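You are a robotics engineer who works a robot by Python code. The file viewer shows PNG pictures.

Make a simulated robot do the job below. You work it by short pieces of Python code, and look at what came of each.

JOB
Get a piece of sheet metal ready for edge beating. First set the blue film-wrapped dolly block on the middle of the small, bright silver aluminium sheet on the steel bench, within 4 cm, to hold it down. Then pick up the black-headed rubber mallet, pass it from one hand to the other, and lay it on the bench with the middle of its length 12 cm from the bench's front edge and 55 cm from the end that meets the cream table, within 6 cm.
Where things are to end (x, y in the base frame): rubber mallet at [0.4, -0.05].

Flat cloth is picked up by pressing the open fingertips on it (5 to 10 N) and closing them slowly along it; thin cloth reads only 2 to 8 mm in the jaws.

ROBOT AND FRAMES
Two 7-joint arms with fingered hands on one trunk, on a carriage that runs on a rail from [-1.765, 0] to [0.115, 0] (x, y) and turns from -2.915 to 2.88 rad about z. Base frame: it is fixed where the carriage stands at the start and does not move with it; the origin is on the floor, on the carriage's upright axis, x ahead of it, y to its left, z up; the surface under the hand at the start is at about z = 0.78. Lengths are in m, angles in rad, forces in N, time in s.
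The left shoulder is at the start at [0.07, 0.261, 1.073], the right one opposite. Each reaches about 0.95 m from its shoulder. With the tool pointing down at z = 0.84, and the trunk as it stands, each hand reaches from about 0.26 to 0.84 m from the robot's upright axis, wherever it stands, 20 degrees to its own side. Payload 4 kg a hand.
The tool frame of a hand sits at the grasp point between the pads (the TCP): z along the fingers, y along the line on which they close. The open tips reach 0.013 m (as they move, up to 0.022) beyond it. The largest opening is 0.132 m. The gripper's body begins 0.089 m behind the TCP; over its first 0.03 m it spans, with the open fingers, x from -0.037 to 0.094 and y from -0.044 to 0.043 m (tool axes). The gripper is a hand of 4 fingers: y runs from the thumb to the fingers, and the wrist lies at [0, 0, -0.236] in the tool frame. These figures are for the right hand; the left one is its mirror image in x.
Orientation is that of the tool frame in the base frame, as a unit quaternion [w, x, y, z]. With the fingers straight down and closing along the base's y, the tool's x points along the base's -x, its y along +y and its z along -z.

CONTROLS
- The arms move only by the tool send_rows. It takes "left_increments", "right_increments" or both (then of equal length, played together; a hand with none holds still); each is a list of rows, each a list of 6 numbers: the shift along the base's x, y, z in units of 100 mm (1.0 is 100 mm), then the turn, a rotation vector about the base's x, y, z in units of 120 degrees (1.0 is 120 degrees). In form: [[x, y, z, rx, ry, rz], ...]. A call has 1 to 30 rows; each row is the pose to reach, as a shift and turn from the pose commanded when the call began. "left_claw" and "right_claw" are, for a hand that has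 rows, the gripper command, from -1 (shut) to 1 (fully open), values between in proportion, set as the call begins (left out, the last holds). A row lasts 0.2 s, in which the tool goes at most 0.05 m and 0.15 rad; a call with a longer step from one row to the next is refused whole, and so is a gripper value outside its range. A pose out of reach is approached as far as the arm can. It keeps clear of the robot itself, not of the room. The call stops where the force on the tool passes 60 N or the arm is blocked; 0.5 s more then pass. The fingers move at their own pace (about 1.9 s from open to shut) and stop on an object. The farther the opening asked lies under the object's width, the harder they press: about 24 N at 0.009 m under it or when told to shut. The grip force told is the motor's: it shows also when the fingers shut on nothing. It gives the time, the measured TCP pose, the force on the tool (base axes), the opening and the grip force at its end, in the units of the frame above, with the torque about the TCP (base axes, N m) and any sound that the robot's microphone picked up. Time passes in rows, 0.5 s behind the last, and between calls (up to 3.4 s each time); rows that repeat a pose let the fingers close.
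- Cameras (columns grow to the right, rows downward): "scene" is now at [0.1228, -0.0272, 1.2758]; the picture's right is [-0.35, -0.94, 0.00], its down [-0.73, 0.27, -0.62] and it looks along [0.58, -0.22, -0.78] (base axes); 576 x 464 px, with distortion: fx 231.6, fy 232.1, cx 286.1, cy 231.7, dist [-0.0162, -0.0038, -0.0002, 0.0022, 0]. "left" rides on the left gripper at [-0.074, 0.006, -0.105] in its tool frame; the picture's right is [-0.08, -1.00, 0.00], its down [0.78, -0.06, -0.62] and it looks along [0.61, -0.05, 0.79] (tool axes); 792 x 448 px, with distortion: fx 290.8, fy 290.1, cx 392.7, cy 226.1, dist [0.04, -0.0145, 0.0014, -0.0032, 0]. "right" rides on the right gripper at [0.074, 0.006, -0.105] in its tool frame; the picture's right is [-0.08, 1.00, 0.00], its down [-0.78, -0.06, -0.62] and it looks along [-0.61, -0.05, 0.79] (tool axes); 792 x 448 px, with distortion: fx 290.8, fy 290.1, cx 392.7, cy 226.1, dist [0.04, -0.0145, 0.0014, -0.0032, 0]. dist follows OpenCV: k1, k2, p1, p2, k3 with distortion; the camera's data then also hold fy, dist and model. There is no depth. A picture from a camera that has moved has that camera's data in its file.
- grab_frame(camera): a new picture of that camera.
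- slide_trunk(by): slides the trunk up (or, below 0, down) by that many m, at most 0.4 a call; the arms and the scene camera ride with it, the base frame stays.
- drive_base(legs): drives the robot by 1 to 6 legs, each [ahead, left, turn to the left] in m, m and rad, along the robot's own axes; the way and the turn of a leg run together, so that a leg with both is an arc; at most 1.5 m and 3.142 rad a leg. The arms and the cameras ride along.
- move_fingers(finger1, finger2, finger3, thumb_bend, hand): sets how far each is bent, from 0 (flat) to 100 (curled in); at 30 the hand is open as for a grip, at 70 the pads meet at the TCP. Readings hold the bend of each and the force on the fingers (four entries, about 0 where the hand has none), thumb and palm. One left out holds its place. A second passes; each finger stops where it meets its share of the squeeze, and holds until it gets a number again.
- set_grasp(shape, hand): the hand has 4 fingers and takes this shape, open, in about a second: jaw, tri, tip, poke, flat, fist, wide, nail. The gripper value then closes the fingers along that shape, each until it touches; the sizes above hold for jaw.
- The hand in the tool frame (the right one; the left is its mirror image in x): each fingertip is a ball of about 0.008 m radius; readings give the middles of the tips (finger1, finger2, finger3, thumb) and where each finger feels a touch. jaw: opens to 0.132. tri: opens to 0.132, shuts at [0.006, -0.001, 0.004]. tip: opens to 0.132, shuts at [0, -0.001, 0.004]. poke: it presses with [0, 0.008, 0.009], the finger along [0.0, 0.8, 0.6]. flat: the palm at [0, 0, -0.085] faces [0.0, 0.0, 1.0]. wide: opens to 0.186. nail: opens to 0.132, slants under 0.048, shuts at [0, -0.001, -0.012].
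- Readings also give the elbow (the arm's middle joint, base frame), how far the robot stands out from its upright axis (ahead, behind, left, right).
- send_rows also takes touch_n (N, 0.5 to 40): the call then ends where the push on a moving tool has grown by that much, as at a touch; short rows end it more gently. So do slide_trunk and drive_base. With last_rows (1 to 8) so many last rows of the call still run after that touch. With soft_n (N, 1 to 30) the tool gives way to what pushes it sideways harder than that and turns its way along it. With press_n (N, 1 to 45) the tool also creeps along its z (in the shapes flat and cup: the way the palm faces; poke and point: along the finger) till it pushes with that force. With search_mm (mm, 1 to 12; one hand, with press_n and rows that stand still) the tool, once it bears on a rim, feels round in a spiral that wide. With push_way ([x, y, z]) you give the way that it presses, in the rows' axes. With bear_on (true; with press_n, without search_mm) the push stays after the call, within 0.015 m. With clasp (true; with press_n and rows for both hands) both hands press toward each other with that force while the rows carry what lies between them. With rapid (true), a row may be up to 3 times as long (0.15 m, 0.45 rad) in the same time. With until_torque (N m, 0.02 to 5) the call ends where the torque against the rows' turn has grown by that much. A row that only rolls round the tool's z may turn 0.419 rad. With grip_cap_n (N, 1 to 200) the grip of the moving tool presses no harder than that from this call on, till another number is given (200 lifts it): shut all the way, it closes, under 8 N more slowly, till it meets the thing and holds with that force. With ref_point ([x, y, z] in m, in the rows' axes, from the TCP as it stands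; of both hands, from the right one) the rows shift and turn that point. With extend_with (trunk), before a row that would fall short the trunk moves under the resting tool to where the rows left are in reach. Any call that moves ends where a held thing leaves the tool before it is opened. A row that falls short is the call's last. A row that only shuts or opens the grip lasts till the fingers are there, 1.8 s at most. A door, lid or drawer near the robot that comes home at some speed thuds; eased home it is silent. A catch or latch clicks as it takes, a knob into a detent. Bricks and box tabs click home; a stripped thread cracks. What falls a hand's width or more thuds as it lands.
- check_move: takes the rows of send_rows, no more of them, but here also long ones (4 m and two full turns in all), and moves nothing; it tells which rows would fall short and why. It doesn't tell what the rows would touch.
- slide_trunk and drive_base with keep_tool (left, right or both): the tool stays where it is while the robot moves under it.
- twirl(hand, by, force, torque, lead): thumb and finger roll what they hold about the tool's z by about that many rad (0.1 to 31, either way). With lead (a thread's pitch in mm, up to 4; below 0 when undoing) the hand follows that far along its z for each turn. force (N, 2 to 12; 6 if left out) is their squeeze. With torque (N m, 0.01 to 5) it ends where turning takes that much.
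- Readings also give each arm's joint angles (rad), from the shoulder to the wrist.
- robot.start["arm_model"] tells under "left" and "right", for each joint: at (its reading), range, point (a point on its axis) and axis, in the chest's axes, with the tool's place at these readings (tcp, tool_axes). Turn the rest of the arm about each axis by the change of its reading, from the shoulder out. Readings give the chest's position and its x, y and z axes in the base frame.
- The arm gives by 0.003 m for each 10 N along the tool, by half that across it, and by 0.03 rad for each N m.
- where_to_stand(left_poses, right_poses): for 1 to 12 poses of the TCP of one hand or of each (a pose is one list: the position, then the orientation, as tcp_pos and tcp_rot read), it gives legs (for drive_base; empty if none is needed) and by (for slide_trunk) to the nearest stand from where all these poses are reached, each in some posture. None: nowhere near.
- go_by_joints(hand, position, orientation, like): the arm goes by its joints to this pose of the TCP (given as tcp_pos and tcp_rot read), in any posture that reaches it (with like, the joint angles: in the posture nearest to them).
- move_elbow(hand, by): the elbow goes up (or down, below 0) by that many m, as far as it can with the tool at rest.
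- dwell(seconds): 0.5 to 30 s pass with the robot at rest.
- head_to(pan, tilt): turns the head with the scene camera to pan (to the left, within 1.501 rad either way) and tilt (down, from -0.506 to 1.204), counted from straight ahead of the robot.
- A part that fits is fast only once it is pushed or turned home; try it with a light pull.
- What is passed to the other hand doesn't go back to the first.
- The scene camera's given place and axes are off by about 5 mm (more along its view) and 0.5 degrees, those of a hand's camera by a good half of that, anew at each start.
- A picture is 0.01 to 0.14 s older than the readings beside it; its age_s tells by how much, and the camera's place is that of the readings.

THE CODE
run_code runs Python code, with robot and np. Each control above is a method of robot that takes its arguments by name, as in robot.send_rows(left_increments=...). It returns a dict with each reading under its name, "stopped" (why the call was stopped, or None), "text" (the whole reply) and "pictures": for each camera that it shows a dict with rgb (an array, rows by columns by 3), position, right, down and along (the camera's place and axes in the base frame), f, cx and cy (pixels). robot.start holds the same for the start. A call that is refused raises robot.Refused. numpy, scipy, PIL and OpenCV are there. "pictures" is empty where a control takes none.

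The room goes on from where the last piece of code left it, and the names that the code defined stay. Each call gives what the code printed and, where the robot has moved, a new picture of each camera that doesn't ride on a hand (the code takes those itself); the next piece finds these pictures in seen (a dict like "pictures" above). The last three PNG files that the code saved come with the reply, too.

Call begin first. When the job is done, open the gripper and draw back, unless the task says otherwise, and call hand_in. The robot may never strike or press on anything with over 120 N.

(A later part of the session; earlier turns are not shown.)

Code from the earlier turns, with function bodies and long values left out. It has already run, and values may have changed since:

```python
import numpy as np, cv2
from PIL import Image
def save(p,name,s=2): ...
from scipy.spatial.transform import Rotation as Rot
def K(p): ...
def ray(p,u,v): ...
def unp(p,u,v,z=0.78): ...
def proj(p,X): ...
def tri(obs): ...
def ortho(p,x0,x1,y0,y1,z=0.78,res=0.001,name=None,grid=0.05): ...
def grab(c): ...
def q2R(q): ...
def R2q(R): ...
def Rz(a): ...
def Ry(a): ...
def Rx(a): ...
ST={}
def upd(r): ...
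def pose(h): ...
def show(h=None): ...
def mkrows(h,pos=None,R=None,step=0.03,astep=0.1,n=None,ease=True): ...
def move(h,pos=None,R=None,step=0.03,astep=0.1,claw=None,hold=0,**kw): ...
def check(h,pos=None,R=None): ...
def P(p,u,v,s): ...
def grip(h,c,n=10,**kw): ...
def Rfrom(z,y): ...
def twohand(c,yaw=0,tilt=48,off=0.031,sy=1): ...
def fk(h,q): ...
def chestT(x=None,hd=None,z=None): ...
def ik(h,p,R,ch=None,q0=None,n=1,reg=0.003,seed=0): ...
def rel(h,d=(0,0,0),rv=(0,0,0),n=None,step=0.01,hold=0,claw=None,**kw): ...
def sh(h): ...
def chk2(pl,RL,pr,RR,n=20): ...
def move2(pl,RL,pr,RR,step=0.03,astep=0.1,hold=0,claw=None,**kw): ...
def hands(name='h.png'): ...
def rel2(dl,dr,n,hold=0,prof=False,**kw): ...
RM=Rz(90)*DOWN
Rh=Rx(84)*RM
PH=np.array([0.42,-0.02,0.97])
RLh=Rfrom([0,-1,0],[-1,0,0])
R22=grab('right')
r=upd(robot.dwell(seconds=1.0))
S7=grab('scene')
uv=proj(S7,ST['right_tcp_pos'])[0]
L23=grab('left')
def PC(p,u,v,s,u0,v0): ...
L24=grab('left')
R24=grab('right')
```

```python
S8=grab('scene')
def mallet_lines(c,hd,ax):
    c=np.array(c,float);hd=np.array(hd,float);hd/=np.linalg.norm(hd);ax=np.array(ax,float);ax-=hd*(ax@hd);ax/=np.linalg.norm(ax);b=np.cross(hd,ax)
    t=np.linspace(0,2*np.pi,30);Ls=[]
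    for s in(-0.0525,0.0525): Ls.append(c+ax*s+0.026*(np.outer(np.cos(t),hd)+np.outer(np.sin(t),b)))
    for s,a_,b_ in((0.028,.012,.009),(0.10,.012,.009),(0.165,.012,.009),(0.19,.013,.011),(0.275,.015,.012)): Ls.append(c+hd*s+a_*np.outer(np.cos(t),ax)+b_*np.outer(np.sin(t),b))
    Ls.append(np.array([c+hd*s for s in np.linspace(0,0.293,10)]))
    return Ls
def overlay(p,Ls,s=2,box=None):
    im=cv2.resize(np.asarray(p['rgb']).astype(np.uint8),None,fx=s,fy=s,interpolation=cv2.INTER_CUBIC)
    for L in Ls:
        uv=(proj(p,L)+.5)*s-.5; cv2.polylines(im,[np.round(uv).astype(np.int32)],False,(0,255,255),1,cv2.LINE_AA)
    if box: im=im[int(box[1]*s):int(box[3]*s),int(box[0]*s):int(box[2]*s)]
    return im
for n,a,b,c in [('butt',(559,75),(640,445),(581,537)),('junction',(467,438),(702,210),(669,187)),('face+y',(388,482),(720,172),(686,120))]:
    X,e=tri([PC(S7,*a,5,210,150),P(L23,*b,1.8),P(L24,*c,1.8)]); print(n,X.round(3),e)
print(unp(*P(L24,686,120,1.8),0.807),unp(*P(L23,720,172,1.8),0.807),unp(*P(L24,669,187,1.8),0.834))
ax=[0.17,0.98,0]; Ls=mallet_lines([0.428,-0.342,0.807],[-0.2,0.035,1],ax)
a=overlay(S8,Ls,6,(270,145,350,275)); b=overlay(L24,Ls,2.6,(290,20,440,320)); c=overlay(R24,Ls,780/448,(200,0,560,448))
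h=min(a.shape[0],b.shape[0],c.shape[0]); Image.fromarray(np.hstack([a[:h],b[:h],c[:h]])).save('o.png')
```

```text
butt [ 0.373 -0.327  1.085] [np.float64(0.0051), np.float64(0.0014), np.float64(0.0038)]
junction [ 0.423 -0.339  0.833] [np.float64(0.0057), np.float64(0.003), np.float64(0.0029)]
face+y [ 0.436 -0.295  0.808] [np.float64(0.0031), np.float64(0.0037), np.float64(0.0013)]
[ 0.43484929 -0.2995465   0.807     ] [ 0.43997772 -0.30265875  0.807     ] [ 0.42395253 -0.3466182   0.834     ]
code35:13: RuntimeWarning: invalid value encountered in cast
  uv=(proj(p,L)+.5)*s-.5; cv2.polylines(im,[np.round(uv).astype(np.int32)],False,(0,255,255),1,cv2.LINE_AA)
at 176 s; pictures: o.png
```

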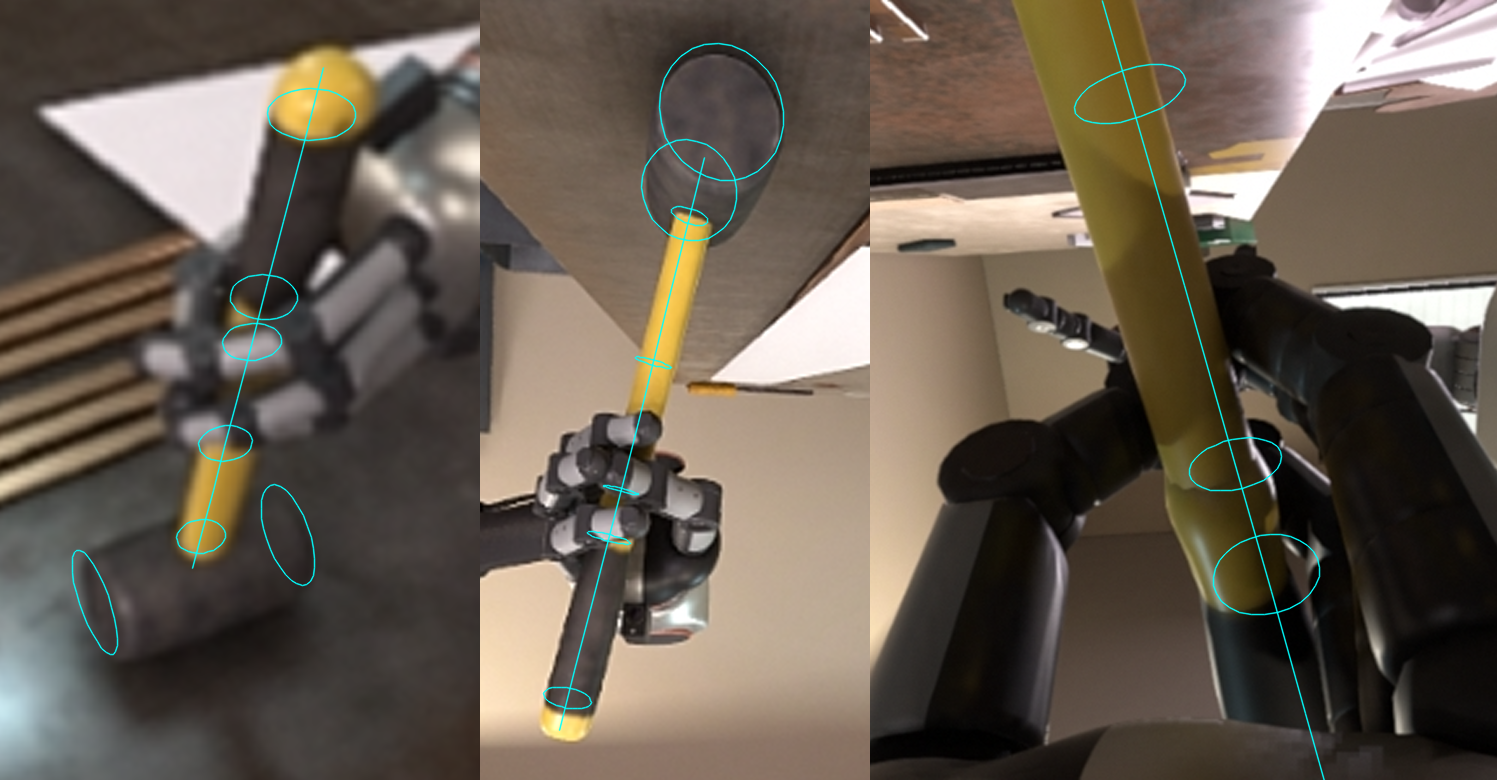

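```python
HC=np.array([0.429,-0.345,0.807])
RV=Rz(-10)*Rx(90)*RM
zt=RV.apply([0,0,1]); yt=RV.apply([0,1,0]); print(zt,yt)
tgt=HC+zt*0.030+yt*0.004; tgt[2]=0.925
check('right',tgt,RV)
move('right',tgt,RV,step=0.004,astep=0.035,touch_n=4); show('right'); print(ST.get('right_touch'))
L25,R25=hands()
```

```text
[ 1.73648178e-01  9.84807753e-01 -5.55111512e-17] [-9.84807753e-01  1.73648178e-01  1.66533454e-16]
every row is in reach
right fingertips at the last pose, as now bent (base frame): [[0.438, -0.317, 0.901], [0.419, -0.305, 0.924], [0.436, -0.316, 0.947], [0.427, -0.315, 0.924]]
right pos [0.4295, -0.3138, 0.9249] rot [0.543, -0.455, 0.541, 0.452] F [-0.1, 0.9, 0.9] M [0.0, 0.03, -0.01] w 0.0 gf 24.1 ff [0.1, 0.1, 0.5, 0.1, 0.5, 0.1] q [1.381, 1.47, -2.012, 1.848, 0.166, 1.066, -0.703] el [0.0922, -0.6299, 1.066]
stopped None t 179.2 base [-0.0376, 0.001, -0.004] chest [-0.0392, 0.0005, 1.0918]
[None, None, [-0.0227, 0.0134, -0.0271], [0.0019, -0.004, -0.025]]
at 179 s; pictures: scene, h.png
```

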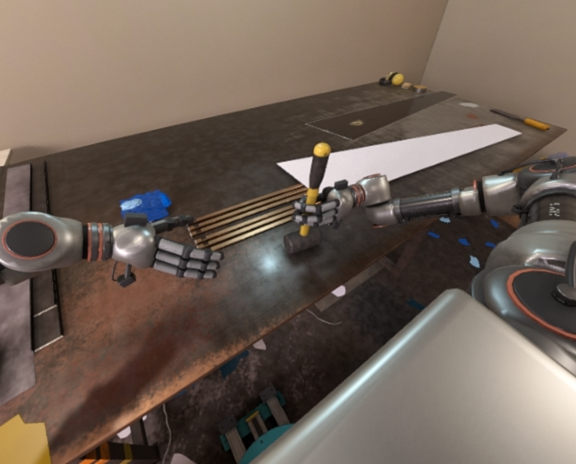

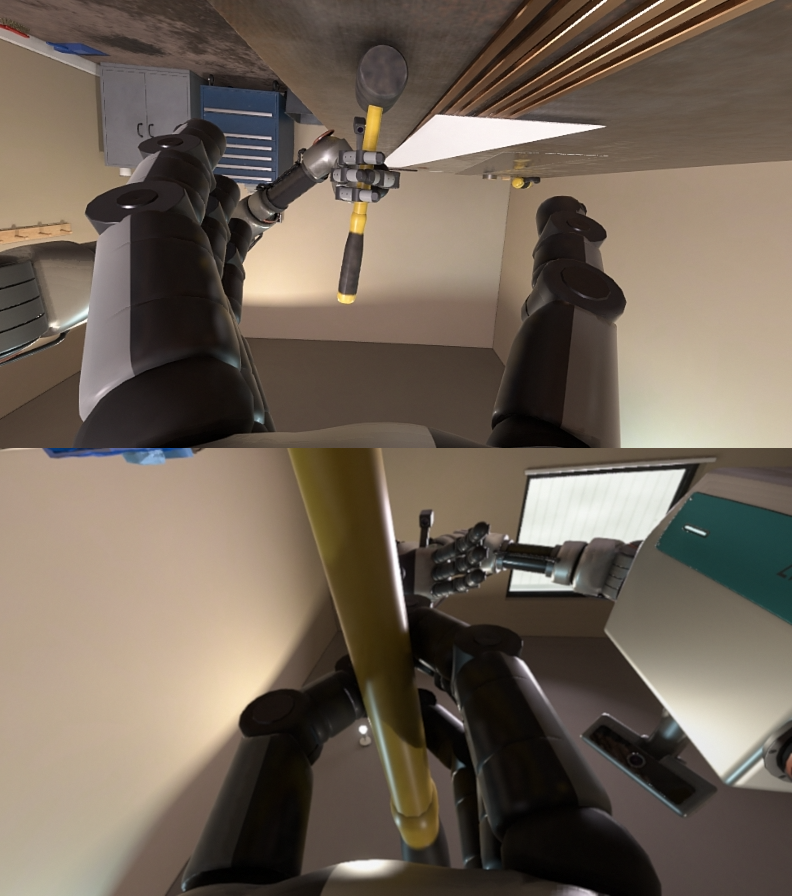

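```python
def clawfor(w): return float(2*w/0.132-1)
rel('right',-zt*0.025,n=8,hold=2,claw=clawfor(0.028)); sh('right'); print(ST['right_fingertips'],ST.get('right_touch'))
L26,R26=hands()
```

```text
right [0.4241, -0.3379, 0.9236] F [0.5, 0.7, 1.6] mean [-0.42, 0.39, 0.3] M [0.0, 0.01, -0.03] w 0.0274 ff [0.0, 0.1, 0.7, 0.0, 0.0, 0.1]
[[0.0227, 0.0215, 0.0039], [0.0009, 0.0215, 0.005], [-0.0225, 0.0213, 0.0065], [0.0006, -0.0233, 0.0036]] [None, None, [-0.0234, 0.0199, -0.0023], None]
at 182 s; pictures: scene, h.png
```

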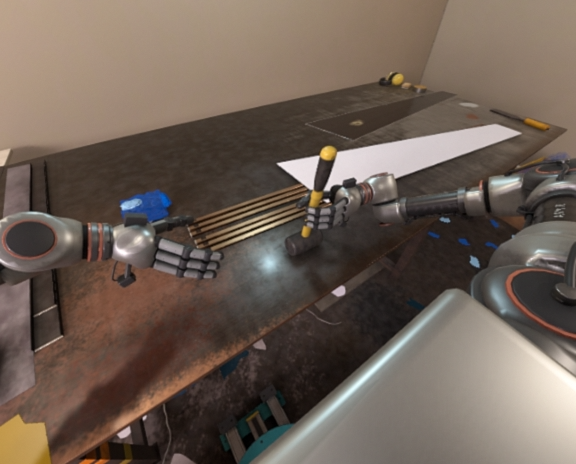

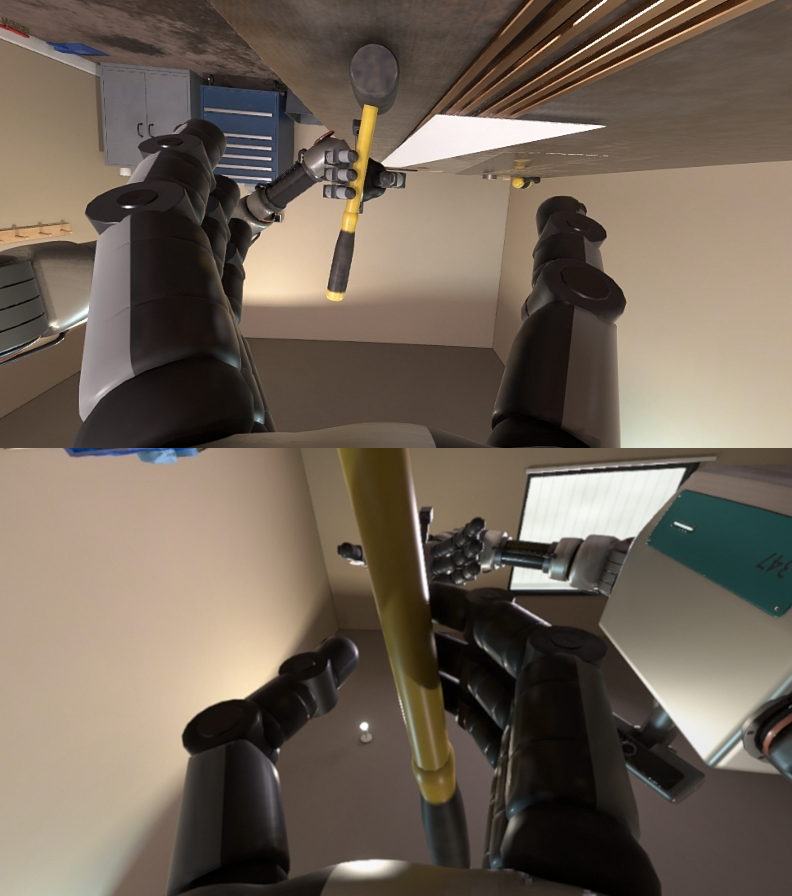

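```python
S9=grab('scene')
def crop(p,box,s):
    return np.array(Image.fromarray(np.asarray(p['rgb']).astype(np.uint8)).crop(box).resize((int((box[2]-box[0])*s),int((box[3]-box[1])*s)),Image.LANCZOS))
a=crop(S9,(270,135,360,265),7); b=crop(L26,(290,30,440,310),3.25)
Image.fromarray(np.hstack([a,b])).save('o.png'); print(a.shape,b.shape)
```

```text
(910, 630, 3) (910, 487, 3)
at 182 s; pictures: o.png
```

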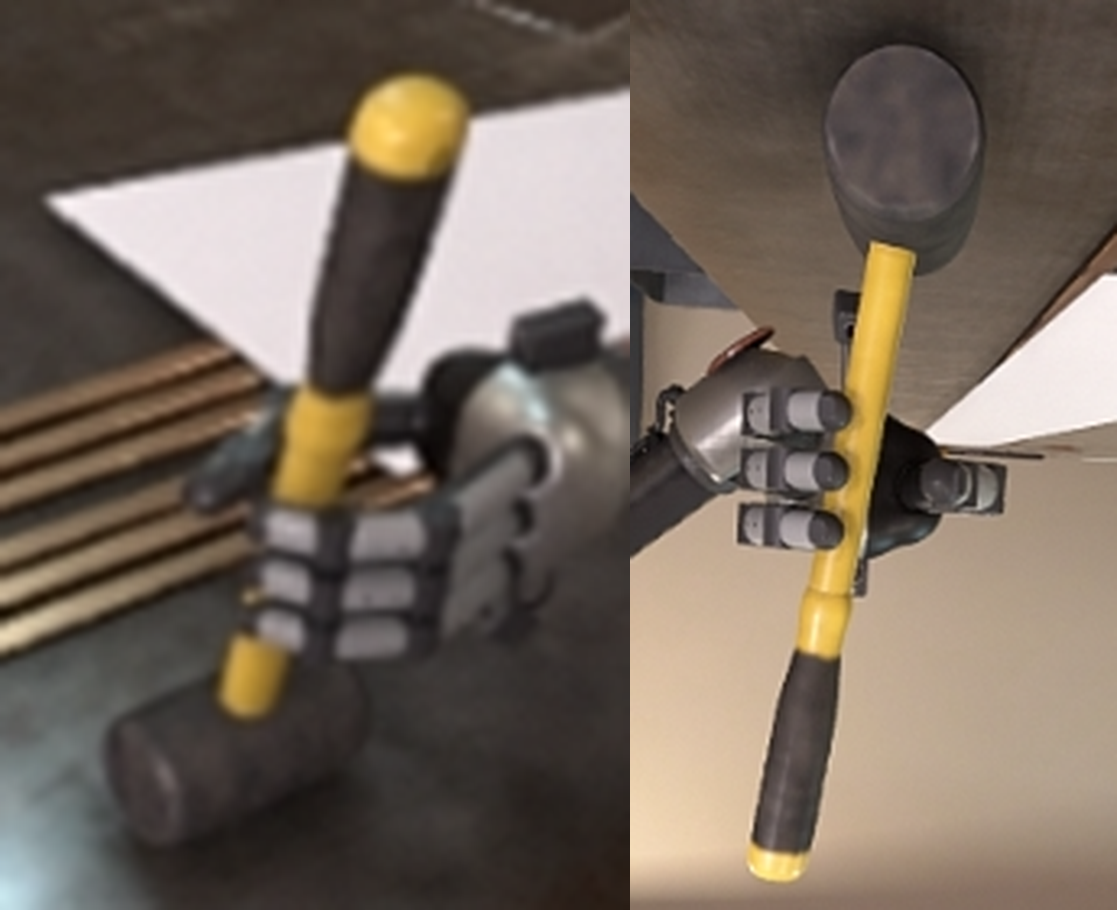

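```python
def totool(h,X):
    p,R=pose(h); return R.inv().apply(np.array(X)-p)
pts={}
for n,a,b in [('butt',(410,125),(148,865)),('junction',(247,700),(263,250)),('face',(142,778),(276,132)),('collar',(335,395),(187,652)),('f3tip',(268,532),(196,528)),('thumb',(203,490),(308,481))]:
    X,e=tri([PC(S9,*a,7,270,135),PC(L26,*b,3.25,290,30)]); pts[n]=X; print(n,X.round(3),e,totool('right',X).round(3))
d=pts['butt']-pts['junction']; print(d/np.linalg.norm(d))
```

```text
butt [ 0.385 -0.354  1.092] [np.float64(0.0037), np.float64(0.0037)] [-0.169  0.035 -0.023]
junction [ 0.421 -0.345  0.835] [np.float64(0.0034), np.float64(0.0034)] [ 0.088  0.002 -0.008]
face [ 0.427 -0.299  0.81 ] [np.float64(0.0019), np.float64(0.0019)] [0.113 0.005 0.039]
collar [ 0.397 -0.349  0.997] [np.float64(0.0043), np.float64(0.0043)] [-0.073  0.024 -0.016]
f3tip [ 0.401 -0.33   0.945] [np.float64(0.0036), np.float64(0.0036)] [-0.021  0.024  0.004]
thumb [ 0.446 -0.338  0.926] [np.float64(0.0005), np.float64(0.0005)] [-0.002 -0.021  0.004]
[-0.13873993 -0.03480298  0.98971712]
at 182 s; pictures: none, as the robot has not moved
```

```python
for i in range(2):
    rel('right',-zt*0.006,n=3,hold=2); sh('right'); print(ST['right_fingertips'],ST.get('right_touch'))
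S9=grab('scene'); L27,R27=hands()
a=crop(S9,(270,135,360,265),7); b=crop(L27,(290,30,440,310),3.25)
Image.fromarray(np.hstack([a,b])).save('o.png')
```

```text
right [0.4254, -0.3443, 0.9237] F [-0.8, 1.1, 0.4] mean [-0.28, 1.46, 0.25] M [0.01, 0.0, 0.0] w 0.0275 ff [0.3, 0.3, 0.7, 0.1, 0.0, 0.1]
[[0.0227, 0.0215, 0.0039], [0.0009, 0.0215, 0.005], [-0.0233, 0.022, 0.0043], [0.0006, -0.0233, 0.0036]] [None, None, [-0.0234, 0.0179, -0.0009], None]
right [0.4224, -0.3511, 0.9245] F [-0.6, 0.7, 0.7] mean [-0.57, 0.91, -0.25] M [-0.01, 0.02, -0.04] w 0.0274 ff [0.4, 0.3, 0.6, 0.1, 0.0, 0.1]
[[0.0227, 0.0215, 0.0039], [0.0009, 0.0215, 0.005], [-0.0227, 0.0208, 0.005], [0.0006, -0.0233, 0.0036]] [[0.0232, 0.016, 0.0018], None, [-0.0229, 0.0171, -0.0012], None]
at 185 s; pictures: scene, h.png, o.png
```

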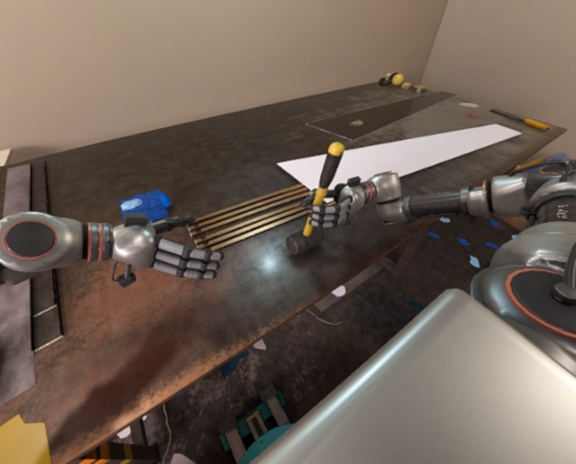

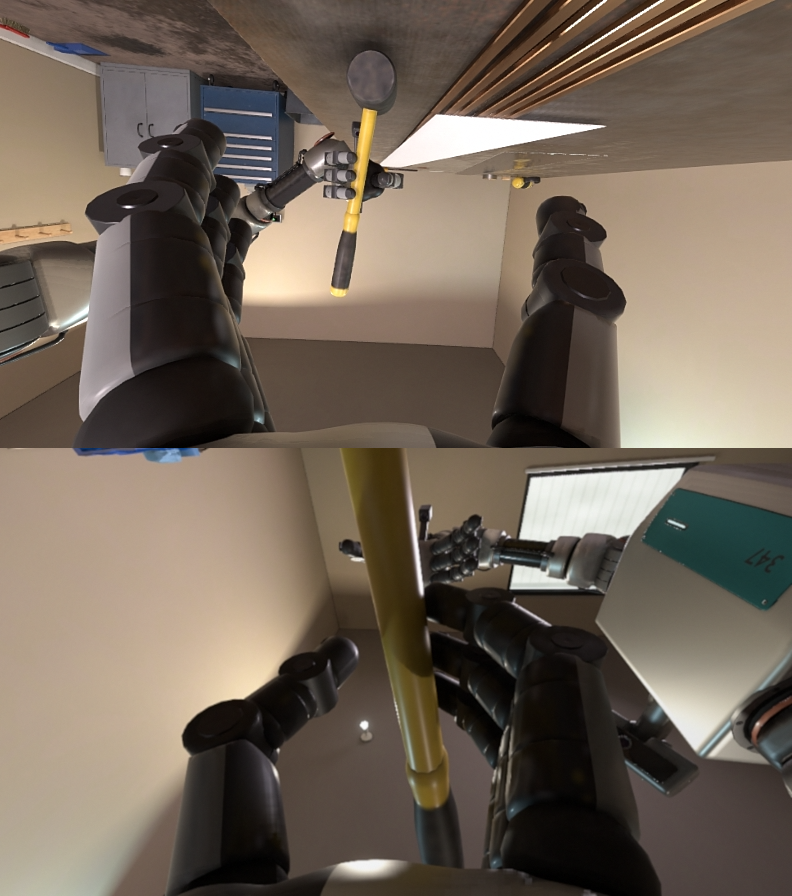

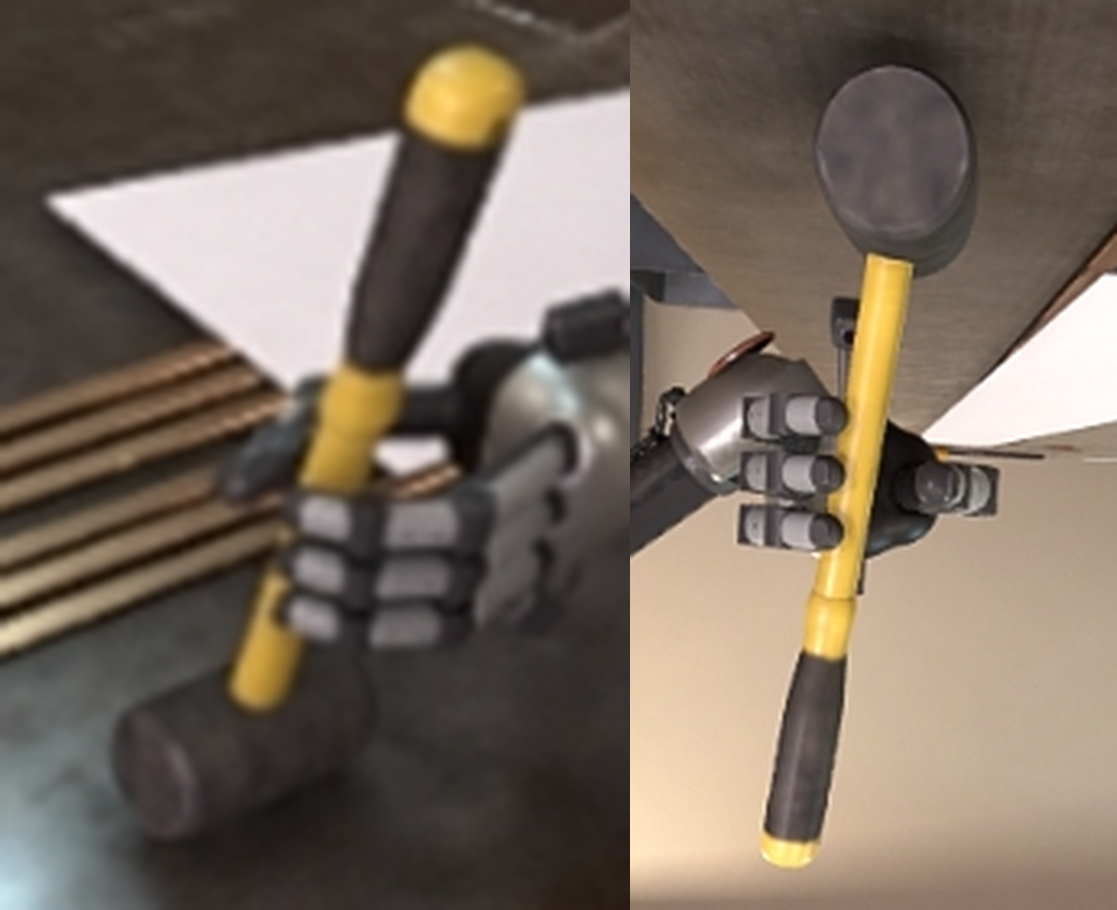

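```python
rel('right',zt*0.002+[0,0,-0.012],n=5,hold=2); sh('right'); print(ST['right_fingertips'],ST.get('right_touch'))
rel('right',[0,0,0.012],n=5,hold=2); sh('right'); print(ST['right_fingertips'],ST.get('right_touch'))
def look():
    global S9,L27,R27
    S9=grab('scene'); L27,R27=hands()
    a=crop(S9,(270,135,360,265),7); b=crop(L27,(290,30,440,310),3.25)
    Image.fromarray(np.hstack([a,b])).save('o.png')
look()
```

```text
right [0.424, -0.35, 0.9125] F [-0.7, -1.1, 0.6] mean [-0.12, 0.35, 0.15] M [0.0, 0.01, 0.01] w 0.0275 ff [0.0, 0.0, 0.1, 0.0, 0.0, 0.1]
[[0.0227, 0.0215, 0.0039], [0.0009, 0.0215, 0.005], [-0.023, 0.0226, 0.005], [0.0006, -0.0233, 0.0036]] [[0.0232, 0.016, 0.0018], None, [-0.0229, 0.0171, -0.0012], None]
right [0.423, -0.3495, 0.9245] F [0.8, 0.1, -0.1] mean [-0.16, 0.09, -0.16] M [0.01, 0.0, -0.07] w 0.0275 ff [0.1, 0.1, 0.1, 0.0, 0.0, 0.0]
[[0.0227, 0.0215, 0.0039], [0.0009, 0.0215, 0.005], [-0.023, 0.0226, 0.005], [0.0006, -0.0233, 0.0036]] [[0.0232, 0.016, 0.0018], None, [-0.0229, 0.0171, -0.0012], None]
at 188 s; pictures: scene, h.png, o.png
```

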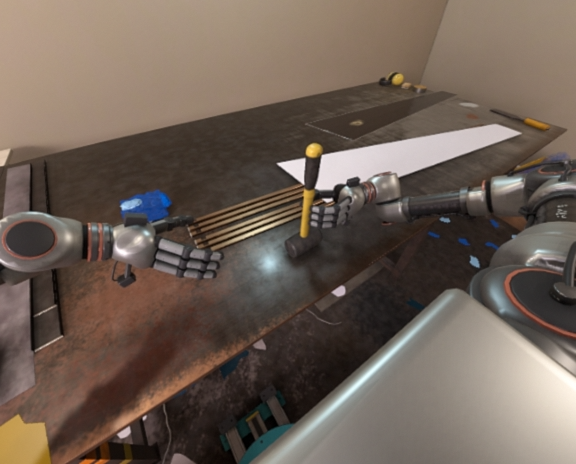

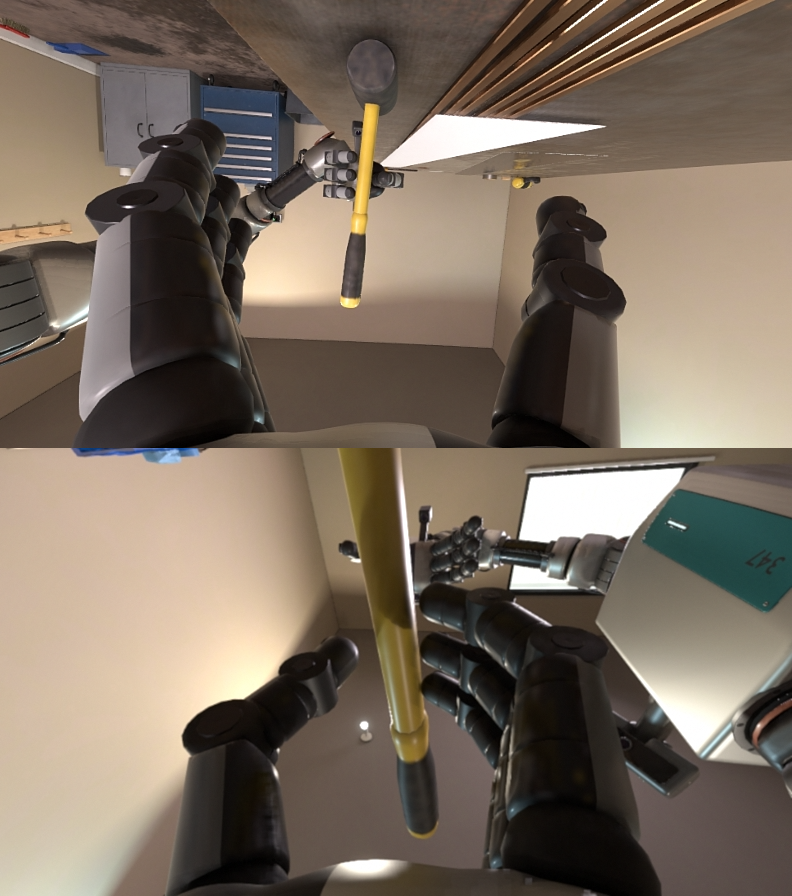

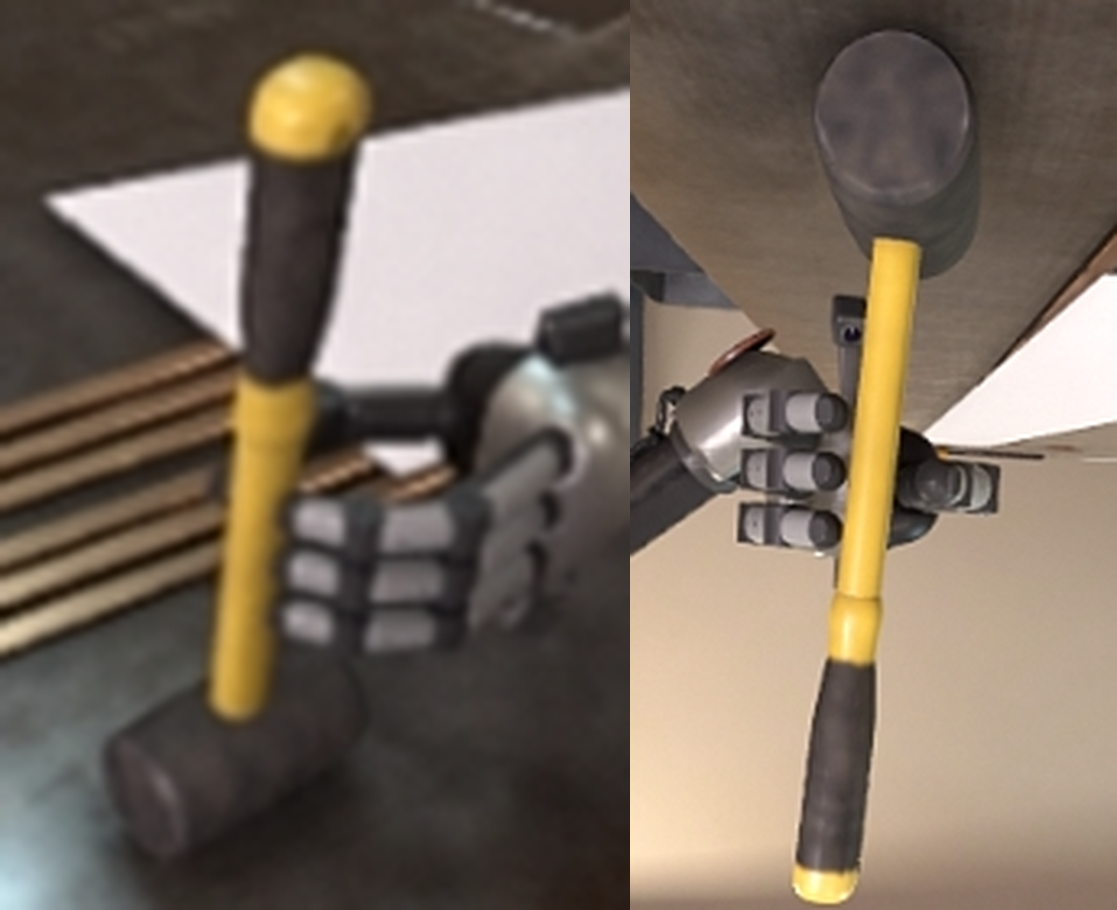

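```python
for n,a,b in [('butt',(310,105),(196,885)),('junction',(237,705),(266,245)),('face',(146,795),(262,115)),('collar',(277,385),(220,661)),('f3tip',(303,520),(196,528)),('f1tip',(293,620),(203,412))]:
    X,e=tri([PC(S9,*a,7,270,135),PC(L27,*b,3.25,290,30)]); pts[n]=X; print(n,X.round(3),e,totool('right',X).round(3))
d=pts['butt']-pts['junction']; print(d/np.linalg.norm(d))
```

```text
butt [ 0.408 -0.337  1.093] [np.float64(0.0035), np.float64(0.0035)] [-0.169  0.016  0.01 ]
junction [ 0.422 -0.341  0.834] [np.float64(0.0036), np.float64(0.0036)] [0.09  0.003 0.008]
face [ 0.422 -0.297  0.806] [np.float64(0.0021), np.float64(0.0021)] [0.119 0.011 0.051]
collar [ 0.412 -0.337  0.997] [np.float64(0.0046), np.float64(0.0046)] [-0.073  0.013  0.011]
f3tip [ 0.399 -0.344  0.945] [np.float64(0.0039), np.float64(0.0039)] [-0.021  0.024  0.001]
f1tip [ 0.399 -0.344  0.898] [np.float64(0.0046), np.float64(0.0046)] [0.026 0.024 0.001]
[-0.05485804  0.0150901   0.99838013]
at 188 s; pictures: none, as the robot has not moved
```

```python
rel('right',zt*0.008+yt*0.003,rv=[0,0,np.radians(7)],n=5,hold=2); sh('right')
grip('right',-1,6); sh('right'); print(ST['right_fingertips'],ST.get('right_touch'))
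def touchoff(h):
    return [None if t is None or isinstance(t,str) else (np.array(t)-np.array(f)).round(4).tolist() for t,f in zip(ST[h+'_touch'],ST[h+'_fingertips'])]
print(touchoff('right'))
upd(robot.dwell(seconds=1)); sh('right'); print(touchoff('right'))
look()
```

```text
right [0.4207, -0.3415, 0.9247] F [0.3, -0.1, -0.1] mean [0.0, -0.21, 0.03] M [0.02, 0.0, -0.04] w 0.0275 ff [0.0, 0.0, 0.0, 0.0, 0.0, 0.1]
right [0.4208, -0.3412, 0.9248] F [0.0, 0.5, -0.4] mean [-0.17, 0.26, -0.18] M [0.03, -0.08, 0.02] w 0.0138 ff [7.3, 8.1, 7.0, 0.0, 22.3, 0.0]
[[0.0228, 0.0116, 0.0054], [-0.0004, 0.0143, 0.0047], [-0.023, 0.0151, 0.004], [-0.0003, -0.0163, 0.0026]] [[0.0226, 0.0069, 0.0031], [0.0005, 0.0081, 0.0037], [-0.0225, 0.0095, 0.0038], [-0.0008, -0.0089, 0.0025]]
[[-0.0002, -0.0047, -0.0023], [0.0009, -0.0062, -0.001], [0.0005, -0.0056, -0.0002], [-0.0005, 0.0074, -0.0001]]
right [0.4208, -0.3412, 0.9248] F [0.3, 0.6, 0.2] mean [0.23, 1.01, -0.03] M [0.07, -0.06, 0.03] w 0.0138 ff [7.2, 8.2, 7.1, 0.0, 22.2, 0.1]
[[-0.0001, -0.0046, -0.0018], [0.0002, -0.0058, -0.001], [0.0002, -0.0064, 0.0003], [0.0011, 0.0079, -0.0005]]
at 192 s; pictures: scene, h.png, o.png
```

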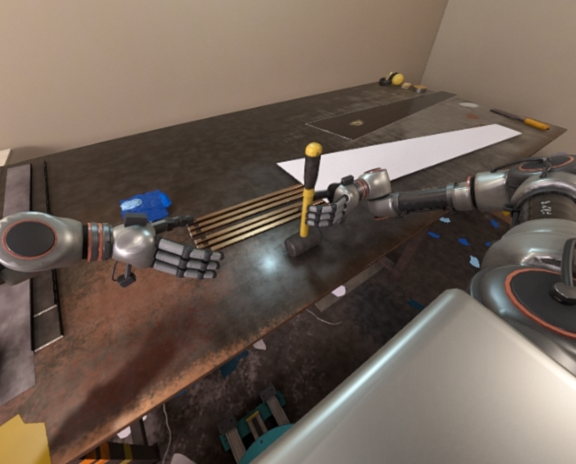

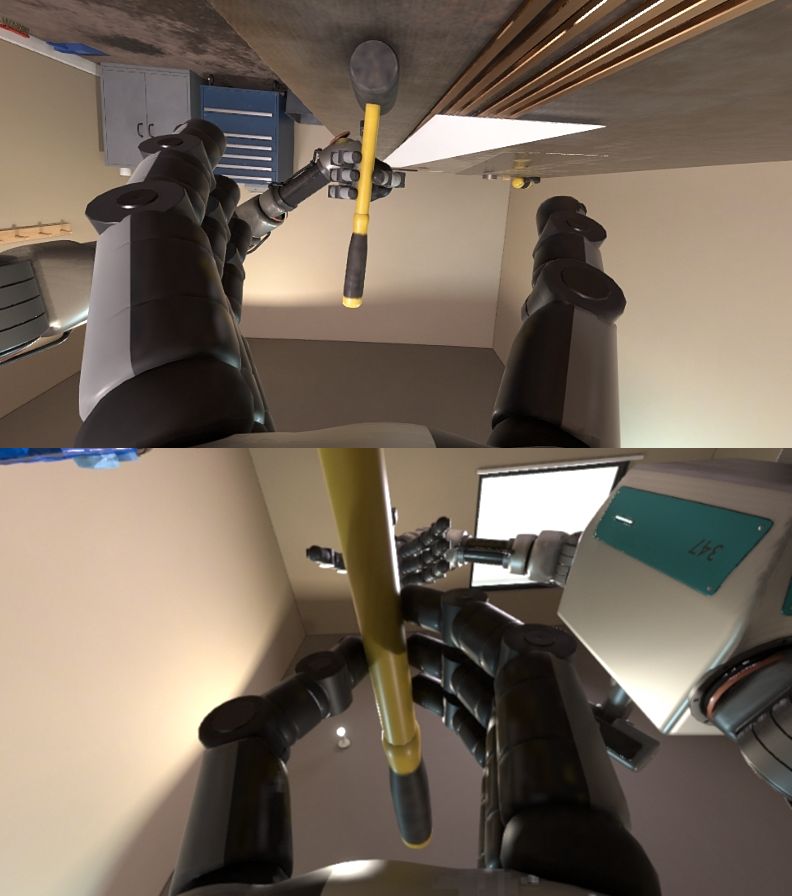

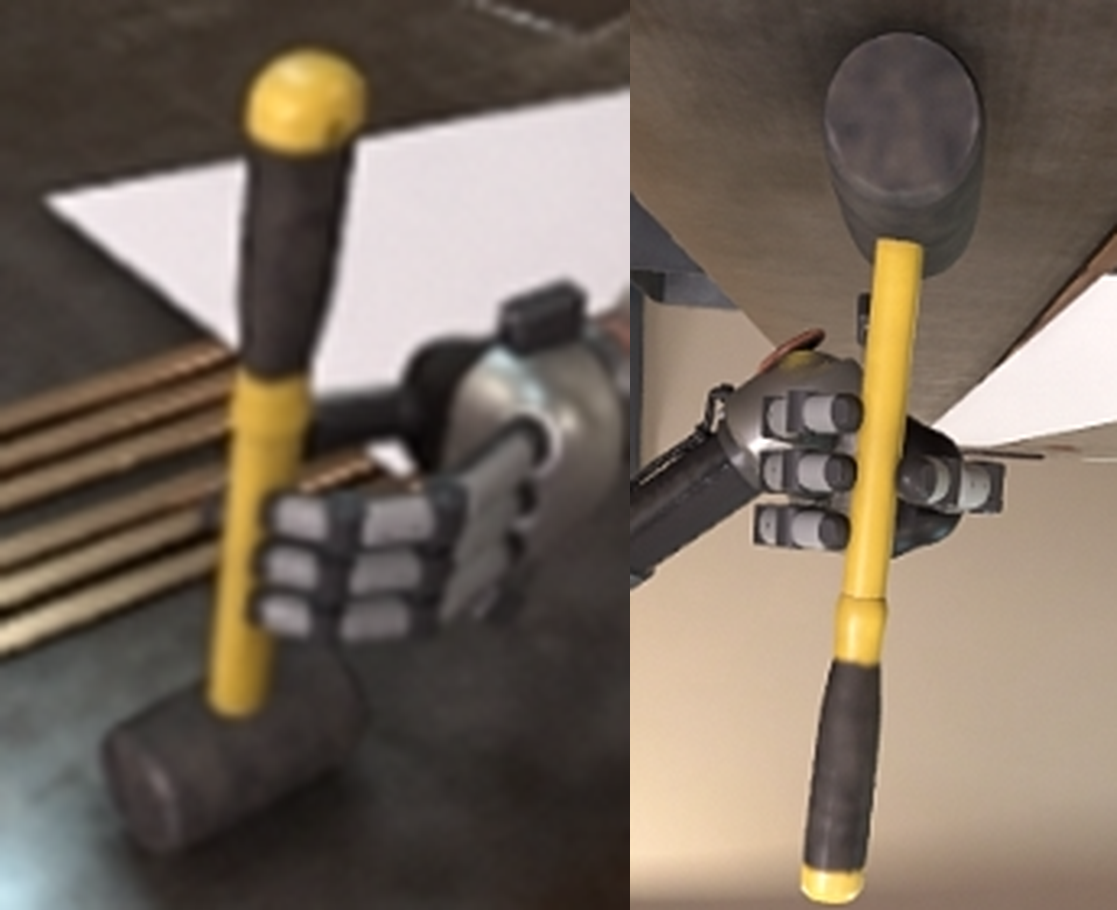

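```python
RLh=Rz(45)*Rfrom([0,-1,0],[-1,0,0]); print(RLh.apply([0,0,1]))
RRh=Rz(-45)*Rx(90)*RM; print(RRh.apply([0,0,1]))
PHx=np.array([0.42,-0.06,0.955])
ch=chestT(-0.16,0,1.09)
print(ik('right',PHx,RRh,ch)[0]); print(ik('left',PHx+[0,0,0.113],RLh,ch)[0]); print(ik('left',PHx+[0,0,0.113]-RLh.apply([0,0,0.08]),RLh,ch)[0])
for a in (0,30,60,93):
    th=np.radians(a); c=np.array([0.40,0.128-0.028*th,0.807]); print(a,ik('left',c+0.23*np.array([0,-np.sin(th),np.cos(th)]),Rx(a)*Rfrom([0,-1,0],[-1,0,0]),ch)[0])
move('left',[0.48,0.10,1.068],Rz(20)*Rfrom([0,-1,0],[-1,0,0])); show('left')
rel('right',[0,0,0.03],n=8,hold=2); sh('right'); print(touchoff('right'))
upd(robot.dwell(seconds=3)); sh('right'); print(touchoff('right'),ST['right_fingertips'])
R28=grab('right'); Image.fromarray(np.vstack([R27['rgb'],R28['rgb']]).astype(np.uint8)).save('h.png')
```

```text
[ 7.07106781e-01 -7.07106781e-01  1.38777878e-17]
[ 7.07106781e-01  7.07106781e-01 -5.55111512e-17]
(np.float64(0.0), np.float64(0.37), array([ 0.71,  0.83, -1.18,  2.14, -0.49, -0.4 , -0.13]), array([ 0.097, -0.517,  0.892]))
(np.float64(0.0), np.float64(0.38), array([ 1.72,  0.57, -1.99,  2.14, -0.41, -0.83,  0.48]), array([0.238, 0.437, 1.126]))
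(np.float64(0.0), np.float64(0.14), array([ 1.72,  0.75, -2.03,  2.37, -0.46, -0.88,  0.42]), array([0.2  , 0.495, 1.119]))
0 (np.float64(0.0), np.float64(0.83), array([ 1.04,  0.95, -1.16,  1.69, -0.3 ,  0.9 ,  0.01]), array([0.124, 0.547, 0.98 ]))
30 (np.float64(0.0), np.float64(0.87), array([ 1.57,  0.7 , -1.61,  1.64, -0.75,  0.77,  0.56]), array([0.214, 0.478, 1.09 ]))
60 (np.float64(0.0), np.float64(0.63), array([ 1.83,  0.24, -1.93,  1.39, -0.94,  0.89,  0.92]), array([0.269, 0.32 , 1.175]))
93 (np.float64(0.0), np.float64(0.1), array([ 1.73, -0.3 , -2.17,  0.83, -1.03,  1.27,  0.99]), array([0.256, 0.125, 1.127]))
left pos [0.4782, 0.1026, 1.0704] rot [0.406, 0.578, -0.41, 0.577] F [0.5, -0.1, -0.5] M [-0.02, -0.02, -0.02] w 0.1315 gf 0.1 ff [0.0, 0.1, 0.0, 0.0, 0.0, 0.1] q [0.93, 1.1, -1.054, 2.117, -0.552, 0.307, 0.288] el [0.1963, 0.5793, 0.992]
stopped None t 194.1 base [-0.0376, 0.001, -0.004] chest [-0.0391, 0.0005, 1.0918]
right [0.4219, -0.3405, 0.9537] F [0.6, 0.1, -4.9] mean [-0.14, -0.21, -4.4] M [-0.03, 0.01, -0.02] w 0.0142 ff [7.5, 8.1, 7.5, 0.1, 21.8, 0.0]
[[0.0005, -0.0055, 0.0007], [-0.0003, -0.0059, -0.0012], [-0.0007, -0.0048, 0.0], [-0.0001, 0.007, -0.0013]]
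right [0.422, -0.3405, 0.9536] F [-0.3, -0.2, -4.9] mean [-0.03, 0.1, -4.84] M [0.01, 0.01, -0.01] w 0.014 ff [7.1, 8.6, 7.2, 0.1, 21.5, 0.0]
[[0.0005, -0.006, -0.0011], [-0.0001, -0.0061, -0.0005], [0.0001, -0.0055, -0.0017], [-0.0002, 0.0063, -0.0005]] [[0.0226, 0.0128, 0.0045], [0.0003, 0.0139, 0.0046], [-0.0227, 0.0146, 0.004], [-0.0003, -0.0163, 0.0026]]
at 199 s; pictures: scene, h.png
```

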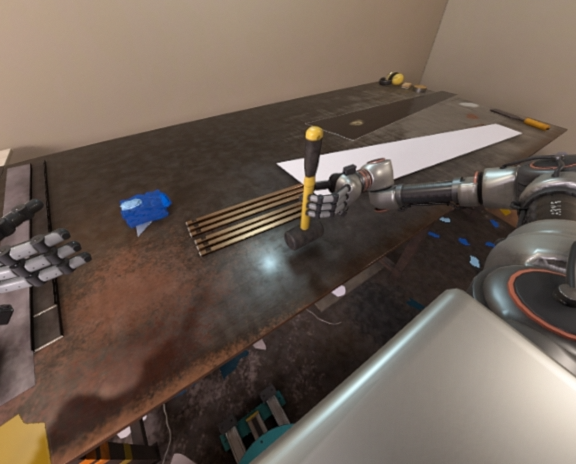

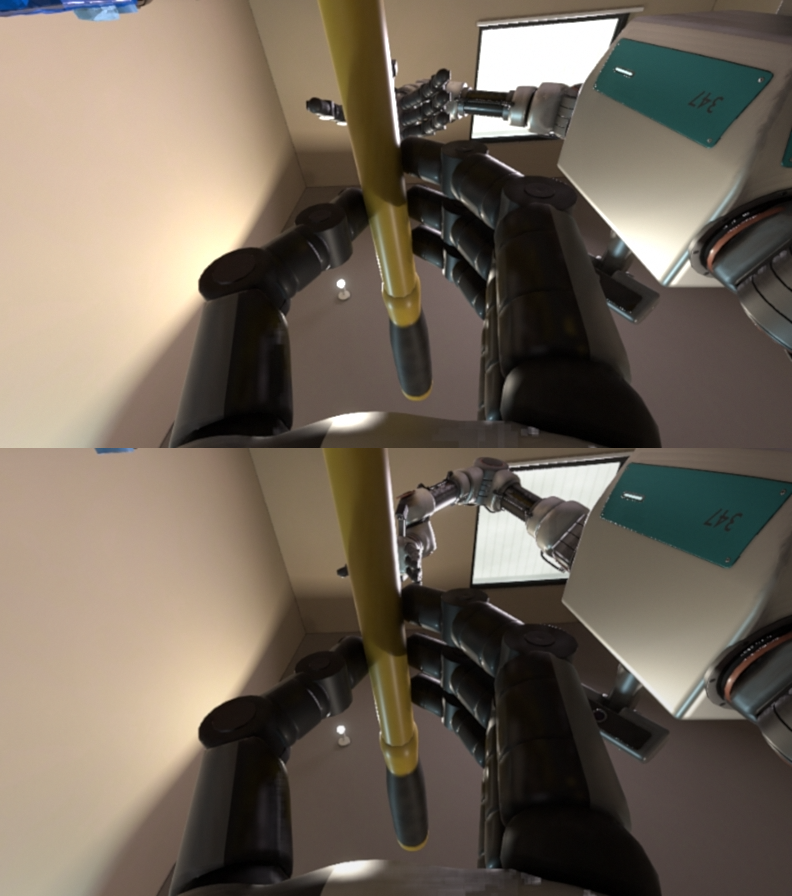

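```python
def ok(h,w0,tol=0.003):
    g=abs(ST[h+'_gripper_width']-w0)<tol and not ST['stopped']
    sh(h)
    if not g: print('GRIP CHANGED')
    return g
r=upd(robot.drive_base(legs=[[-0.12,0,0],[0,0,-0.13]],keep_tool='right')); print(r['text'][-120:]); g=ok('right',0.014)
if g:
    move('left',PHx+[0,0,0.113]-RLh.apply([0,0,0.09]),RLh,claw=0.1); show('left')
    check('right',PHx,RRh)
    p0,R0_=pose('right')
    for t in (0.5,1.0):
        Rt=Rot.from_rotvec((RRh*R0_.inv()).as_rotvec()*t)*R0_
        move('right',p0+(PHx-p0)*t,Rt,step=0.01,astep=0.04)
        if not ok('right',0.014): break
    print(touchoff('right')); show('right')
    upd(robot.head_to(pan=0.03,tilt=0.75))
    L29,R29=hands()
```

```text
est axes: [[0.9913, -0.1315, -0.0006], [0.1315, 0.9913, 0.0002], [0.0006, -0.0003, 1.0]]
head pan, tilt: [-0.599, 0.798]
right [0.4222, -0.3416, 0.9531] F [-0.3, 0.3, -5.0] mean [-0.03, 0.1, -4.84] M [-0.03, 0.04, -0.03] w 0.0133 ff [6.7, 8.9, 7.0, 0.0, 20.5, 0.0]
left pos [0.3578, 0.005, 1.0678] rot [0.271, 0.653, -0.268, 0.654] F [-0.3, -0.3, 1.8] M [0.02, 0.07, -0.04] w 0.0725 gf 0.2 ff [0.1, 0.0, 0.0, 0.1, 0.1, 0.0] q [1.796, 0.934, -2.155, 2.508, -0.504, -0.97, 0.424] el [0.22, 0.5011, 1.1289]
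stopped None t 205.4 base [-0.1586, -0.0019, -0.127] chest [-0.1588, 0.0011, 1.0906]
every row is in reach
right fingertips at the last pose, as now bent (base frame): [[0.414, -0.048, 0.931], [0.414, -0.048, 0.954], [0.413, -0.048, 0.977], [0.433, -0.07, 0.954]]
right [0.4193, -0.1991, 0.9536] F [0.3, 0.5, -4.9] mean [-0.03, 0.1, -4.84] M [0.05, 0.01, 0.0] w 0.0132 ff [6.7, 8.6, 6.2, 0.0, 20.3, 0.1]
right [0.4223, -0.0617, 0.9552] F [0.7, 0.6, -4.6] mean [-0.03, 0.1, -4.84] M [0.02, 0.03, -0.03] w 0.013 ff [7.2, 8.5, 6.2, 0.0, 20.6, 0.0]
[[0.0015, -0.0057, -0.001], [0.001, -0.0049, -0.0017], [-0.0008, -0.0044, -0.0011], [0.0008, 0.0066, -0.0009]]
right pos [0.4223, -0.0617, 0.9552] rot [0.653, -0.27, 0.655, 0.269] F [0.7, 0.6, -4.6] M [0.02, 0.03, -0.03] w 0.013 gf 24.3 ff [7.2, 8.5, 6.2, 0.0, 20.6, 0.0] q [0.553, 0.517, -0.942, 2.168, 0.173, -0.49, -0.984] el [0.0455, -0.4554, 0.8112]
stopped None t 212.9 base [-0.1586, -0.0019, -0.127] chest [-0.1597, 0.0004, 1.0882]
at 214 s; pictures: scene, h.png
```

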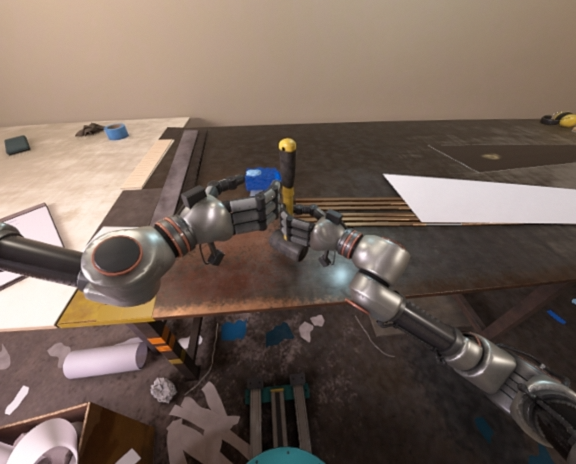

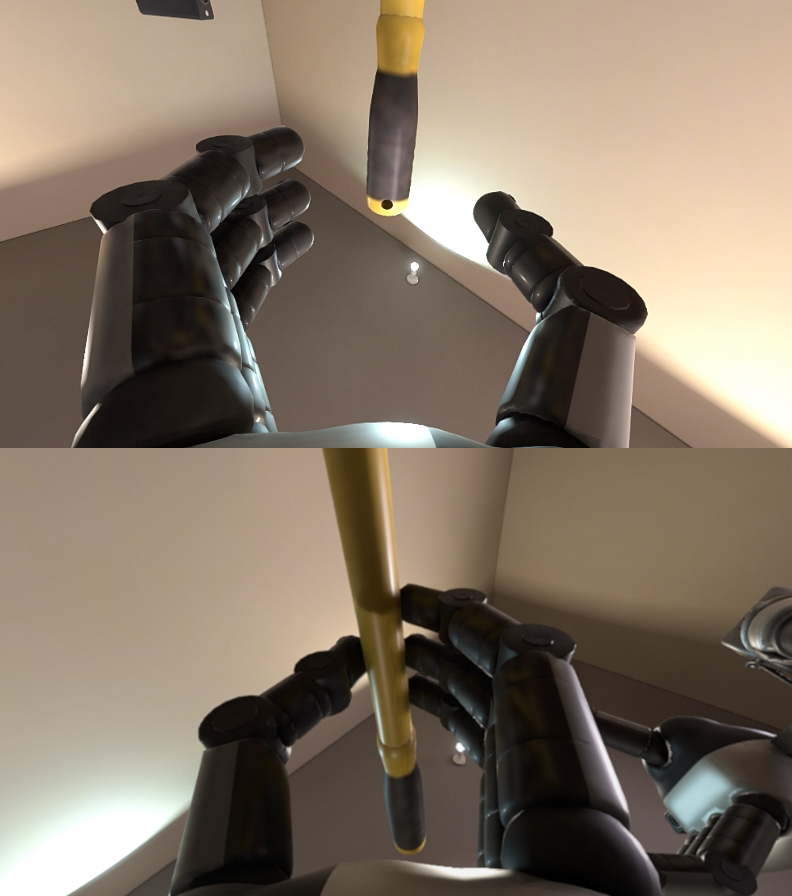

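```python
def plane(p,a,b):
    n=np.cross(ray(p,*a),ray(p,*b));n/=np.linalg.norm(n);return n,n@np.array(p['position'])
def axis2(p1,a1,b1,p2,a2,b2):
    n1,d1=plane(p1,a1,b1);n2,d2=plane(p2,a2,b2);d=np.cross(n1,n2);d/=np.linalg.norm(d);d*=np.sign(d[2])
    return (lambda z: np.linalg.solve(np.array([n1,n2,[0,0,1]]),[d1,d2,z])),d
f,d=axis2(L29,(401.5,8),(388,200),R29,(358,5),(409.5,392))
print(d,f(0.955),f(1.068),totool('right',f(0.955)),totool('left',f(1.068)))
print(tri([(L29,398,70),(R29,401,322)]),tri([(L29,387,207),(R29,410,397)]))
a=crop(L29,(330,0,460,230),4); b=crop(R29,(330,190,460,420),4)
Image.fromarray(np.hstack([a,b])).save('o.png')
```

```text
[-0.00563661  0.01681584  0.99984272] [ 0.42312521 -0.06345275  0.955     ] [ 0.42248817 -0.06155226  1.068     ] [ 3.02016001e-06 -1.68192751e-03 -9.37881435e-04] [0.0006199  0.00042776 0.09357806]
(array([ 0.42115862, -0.06302645,  1.03004675]), [np.float64(0.0026), np.float64(0.0026)]) (array([ 0.42044417, -0.06245498,  1.1306853 ]), [np.float64(0.0024), np.float64(0.0024)])
at 214 s; pictures: o.png
```

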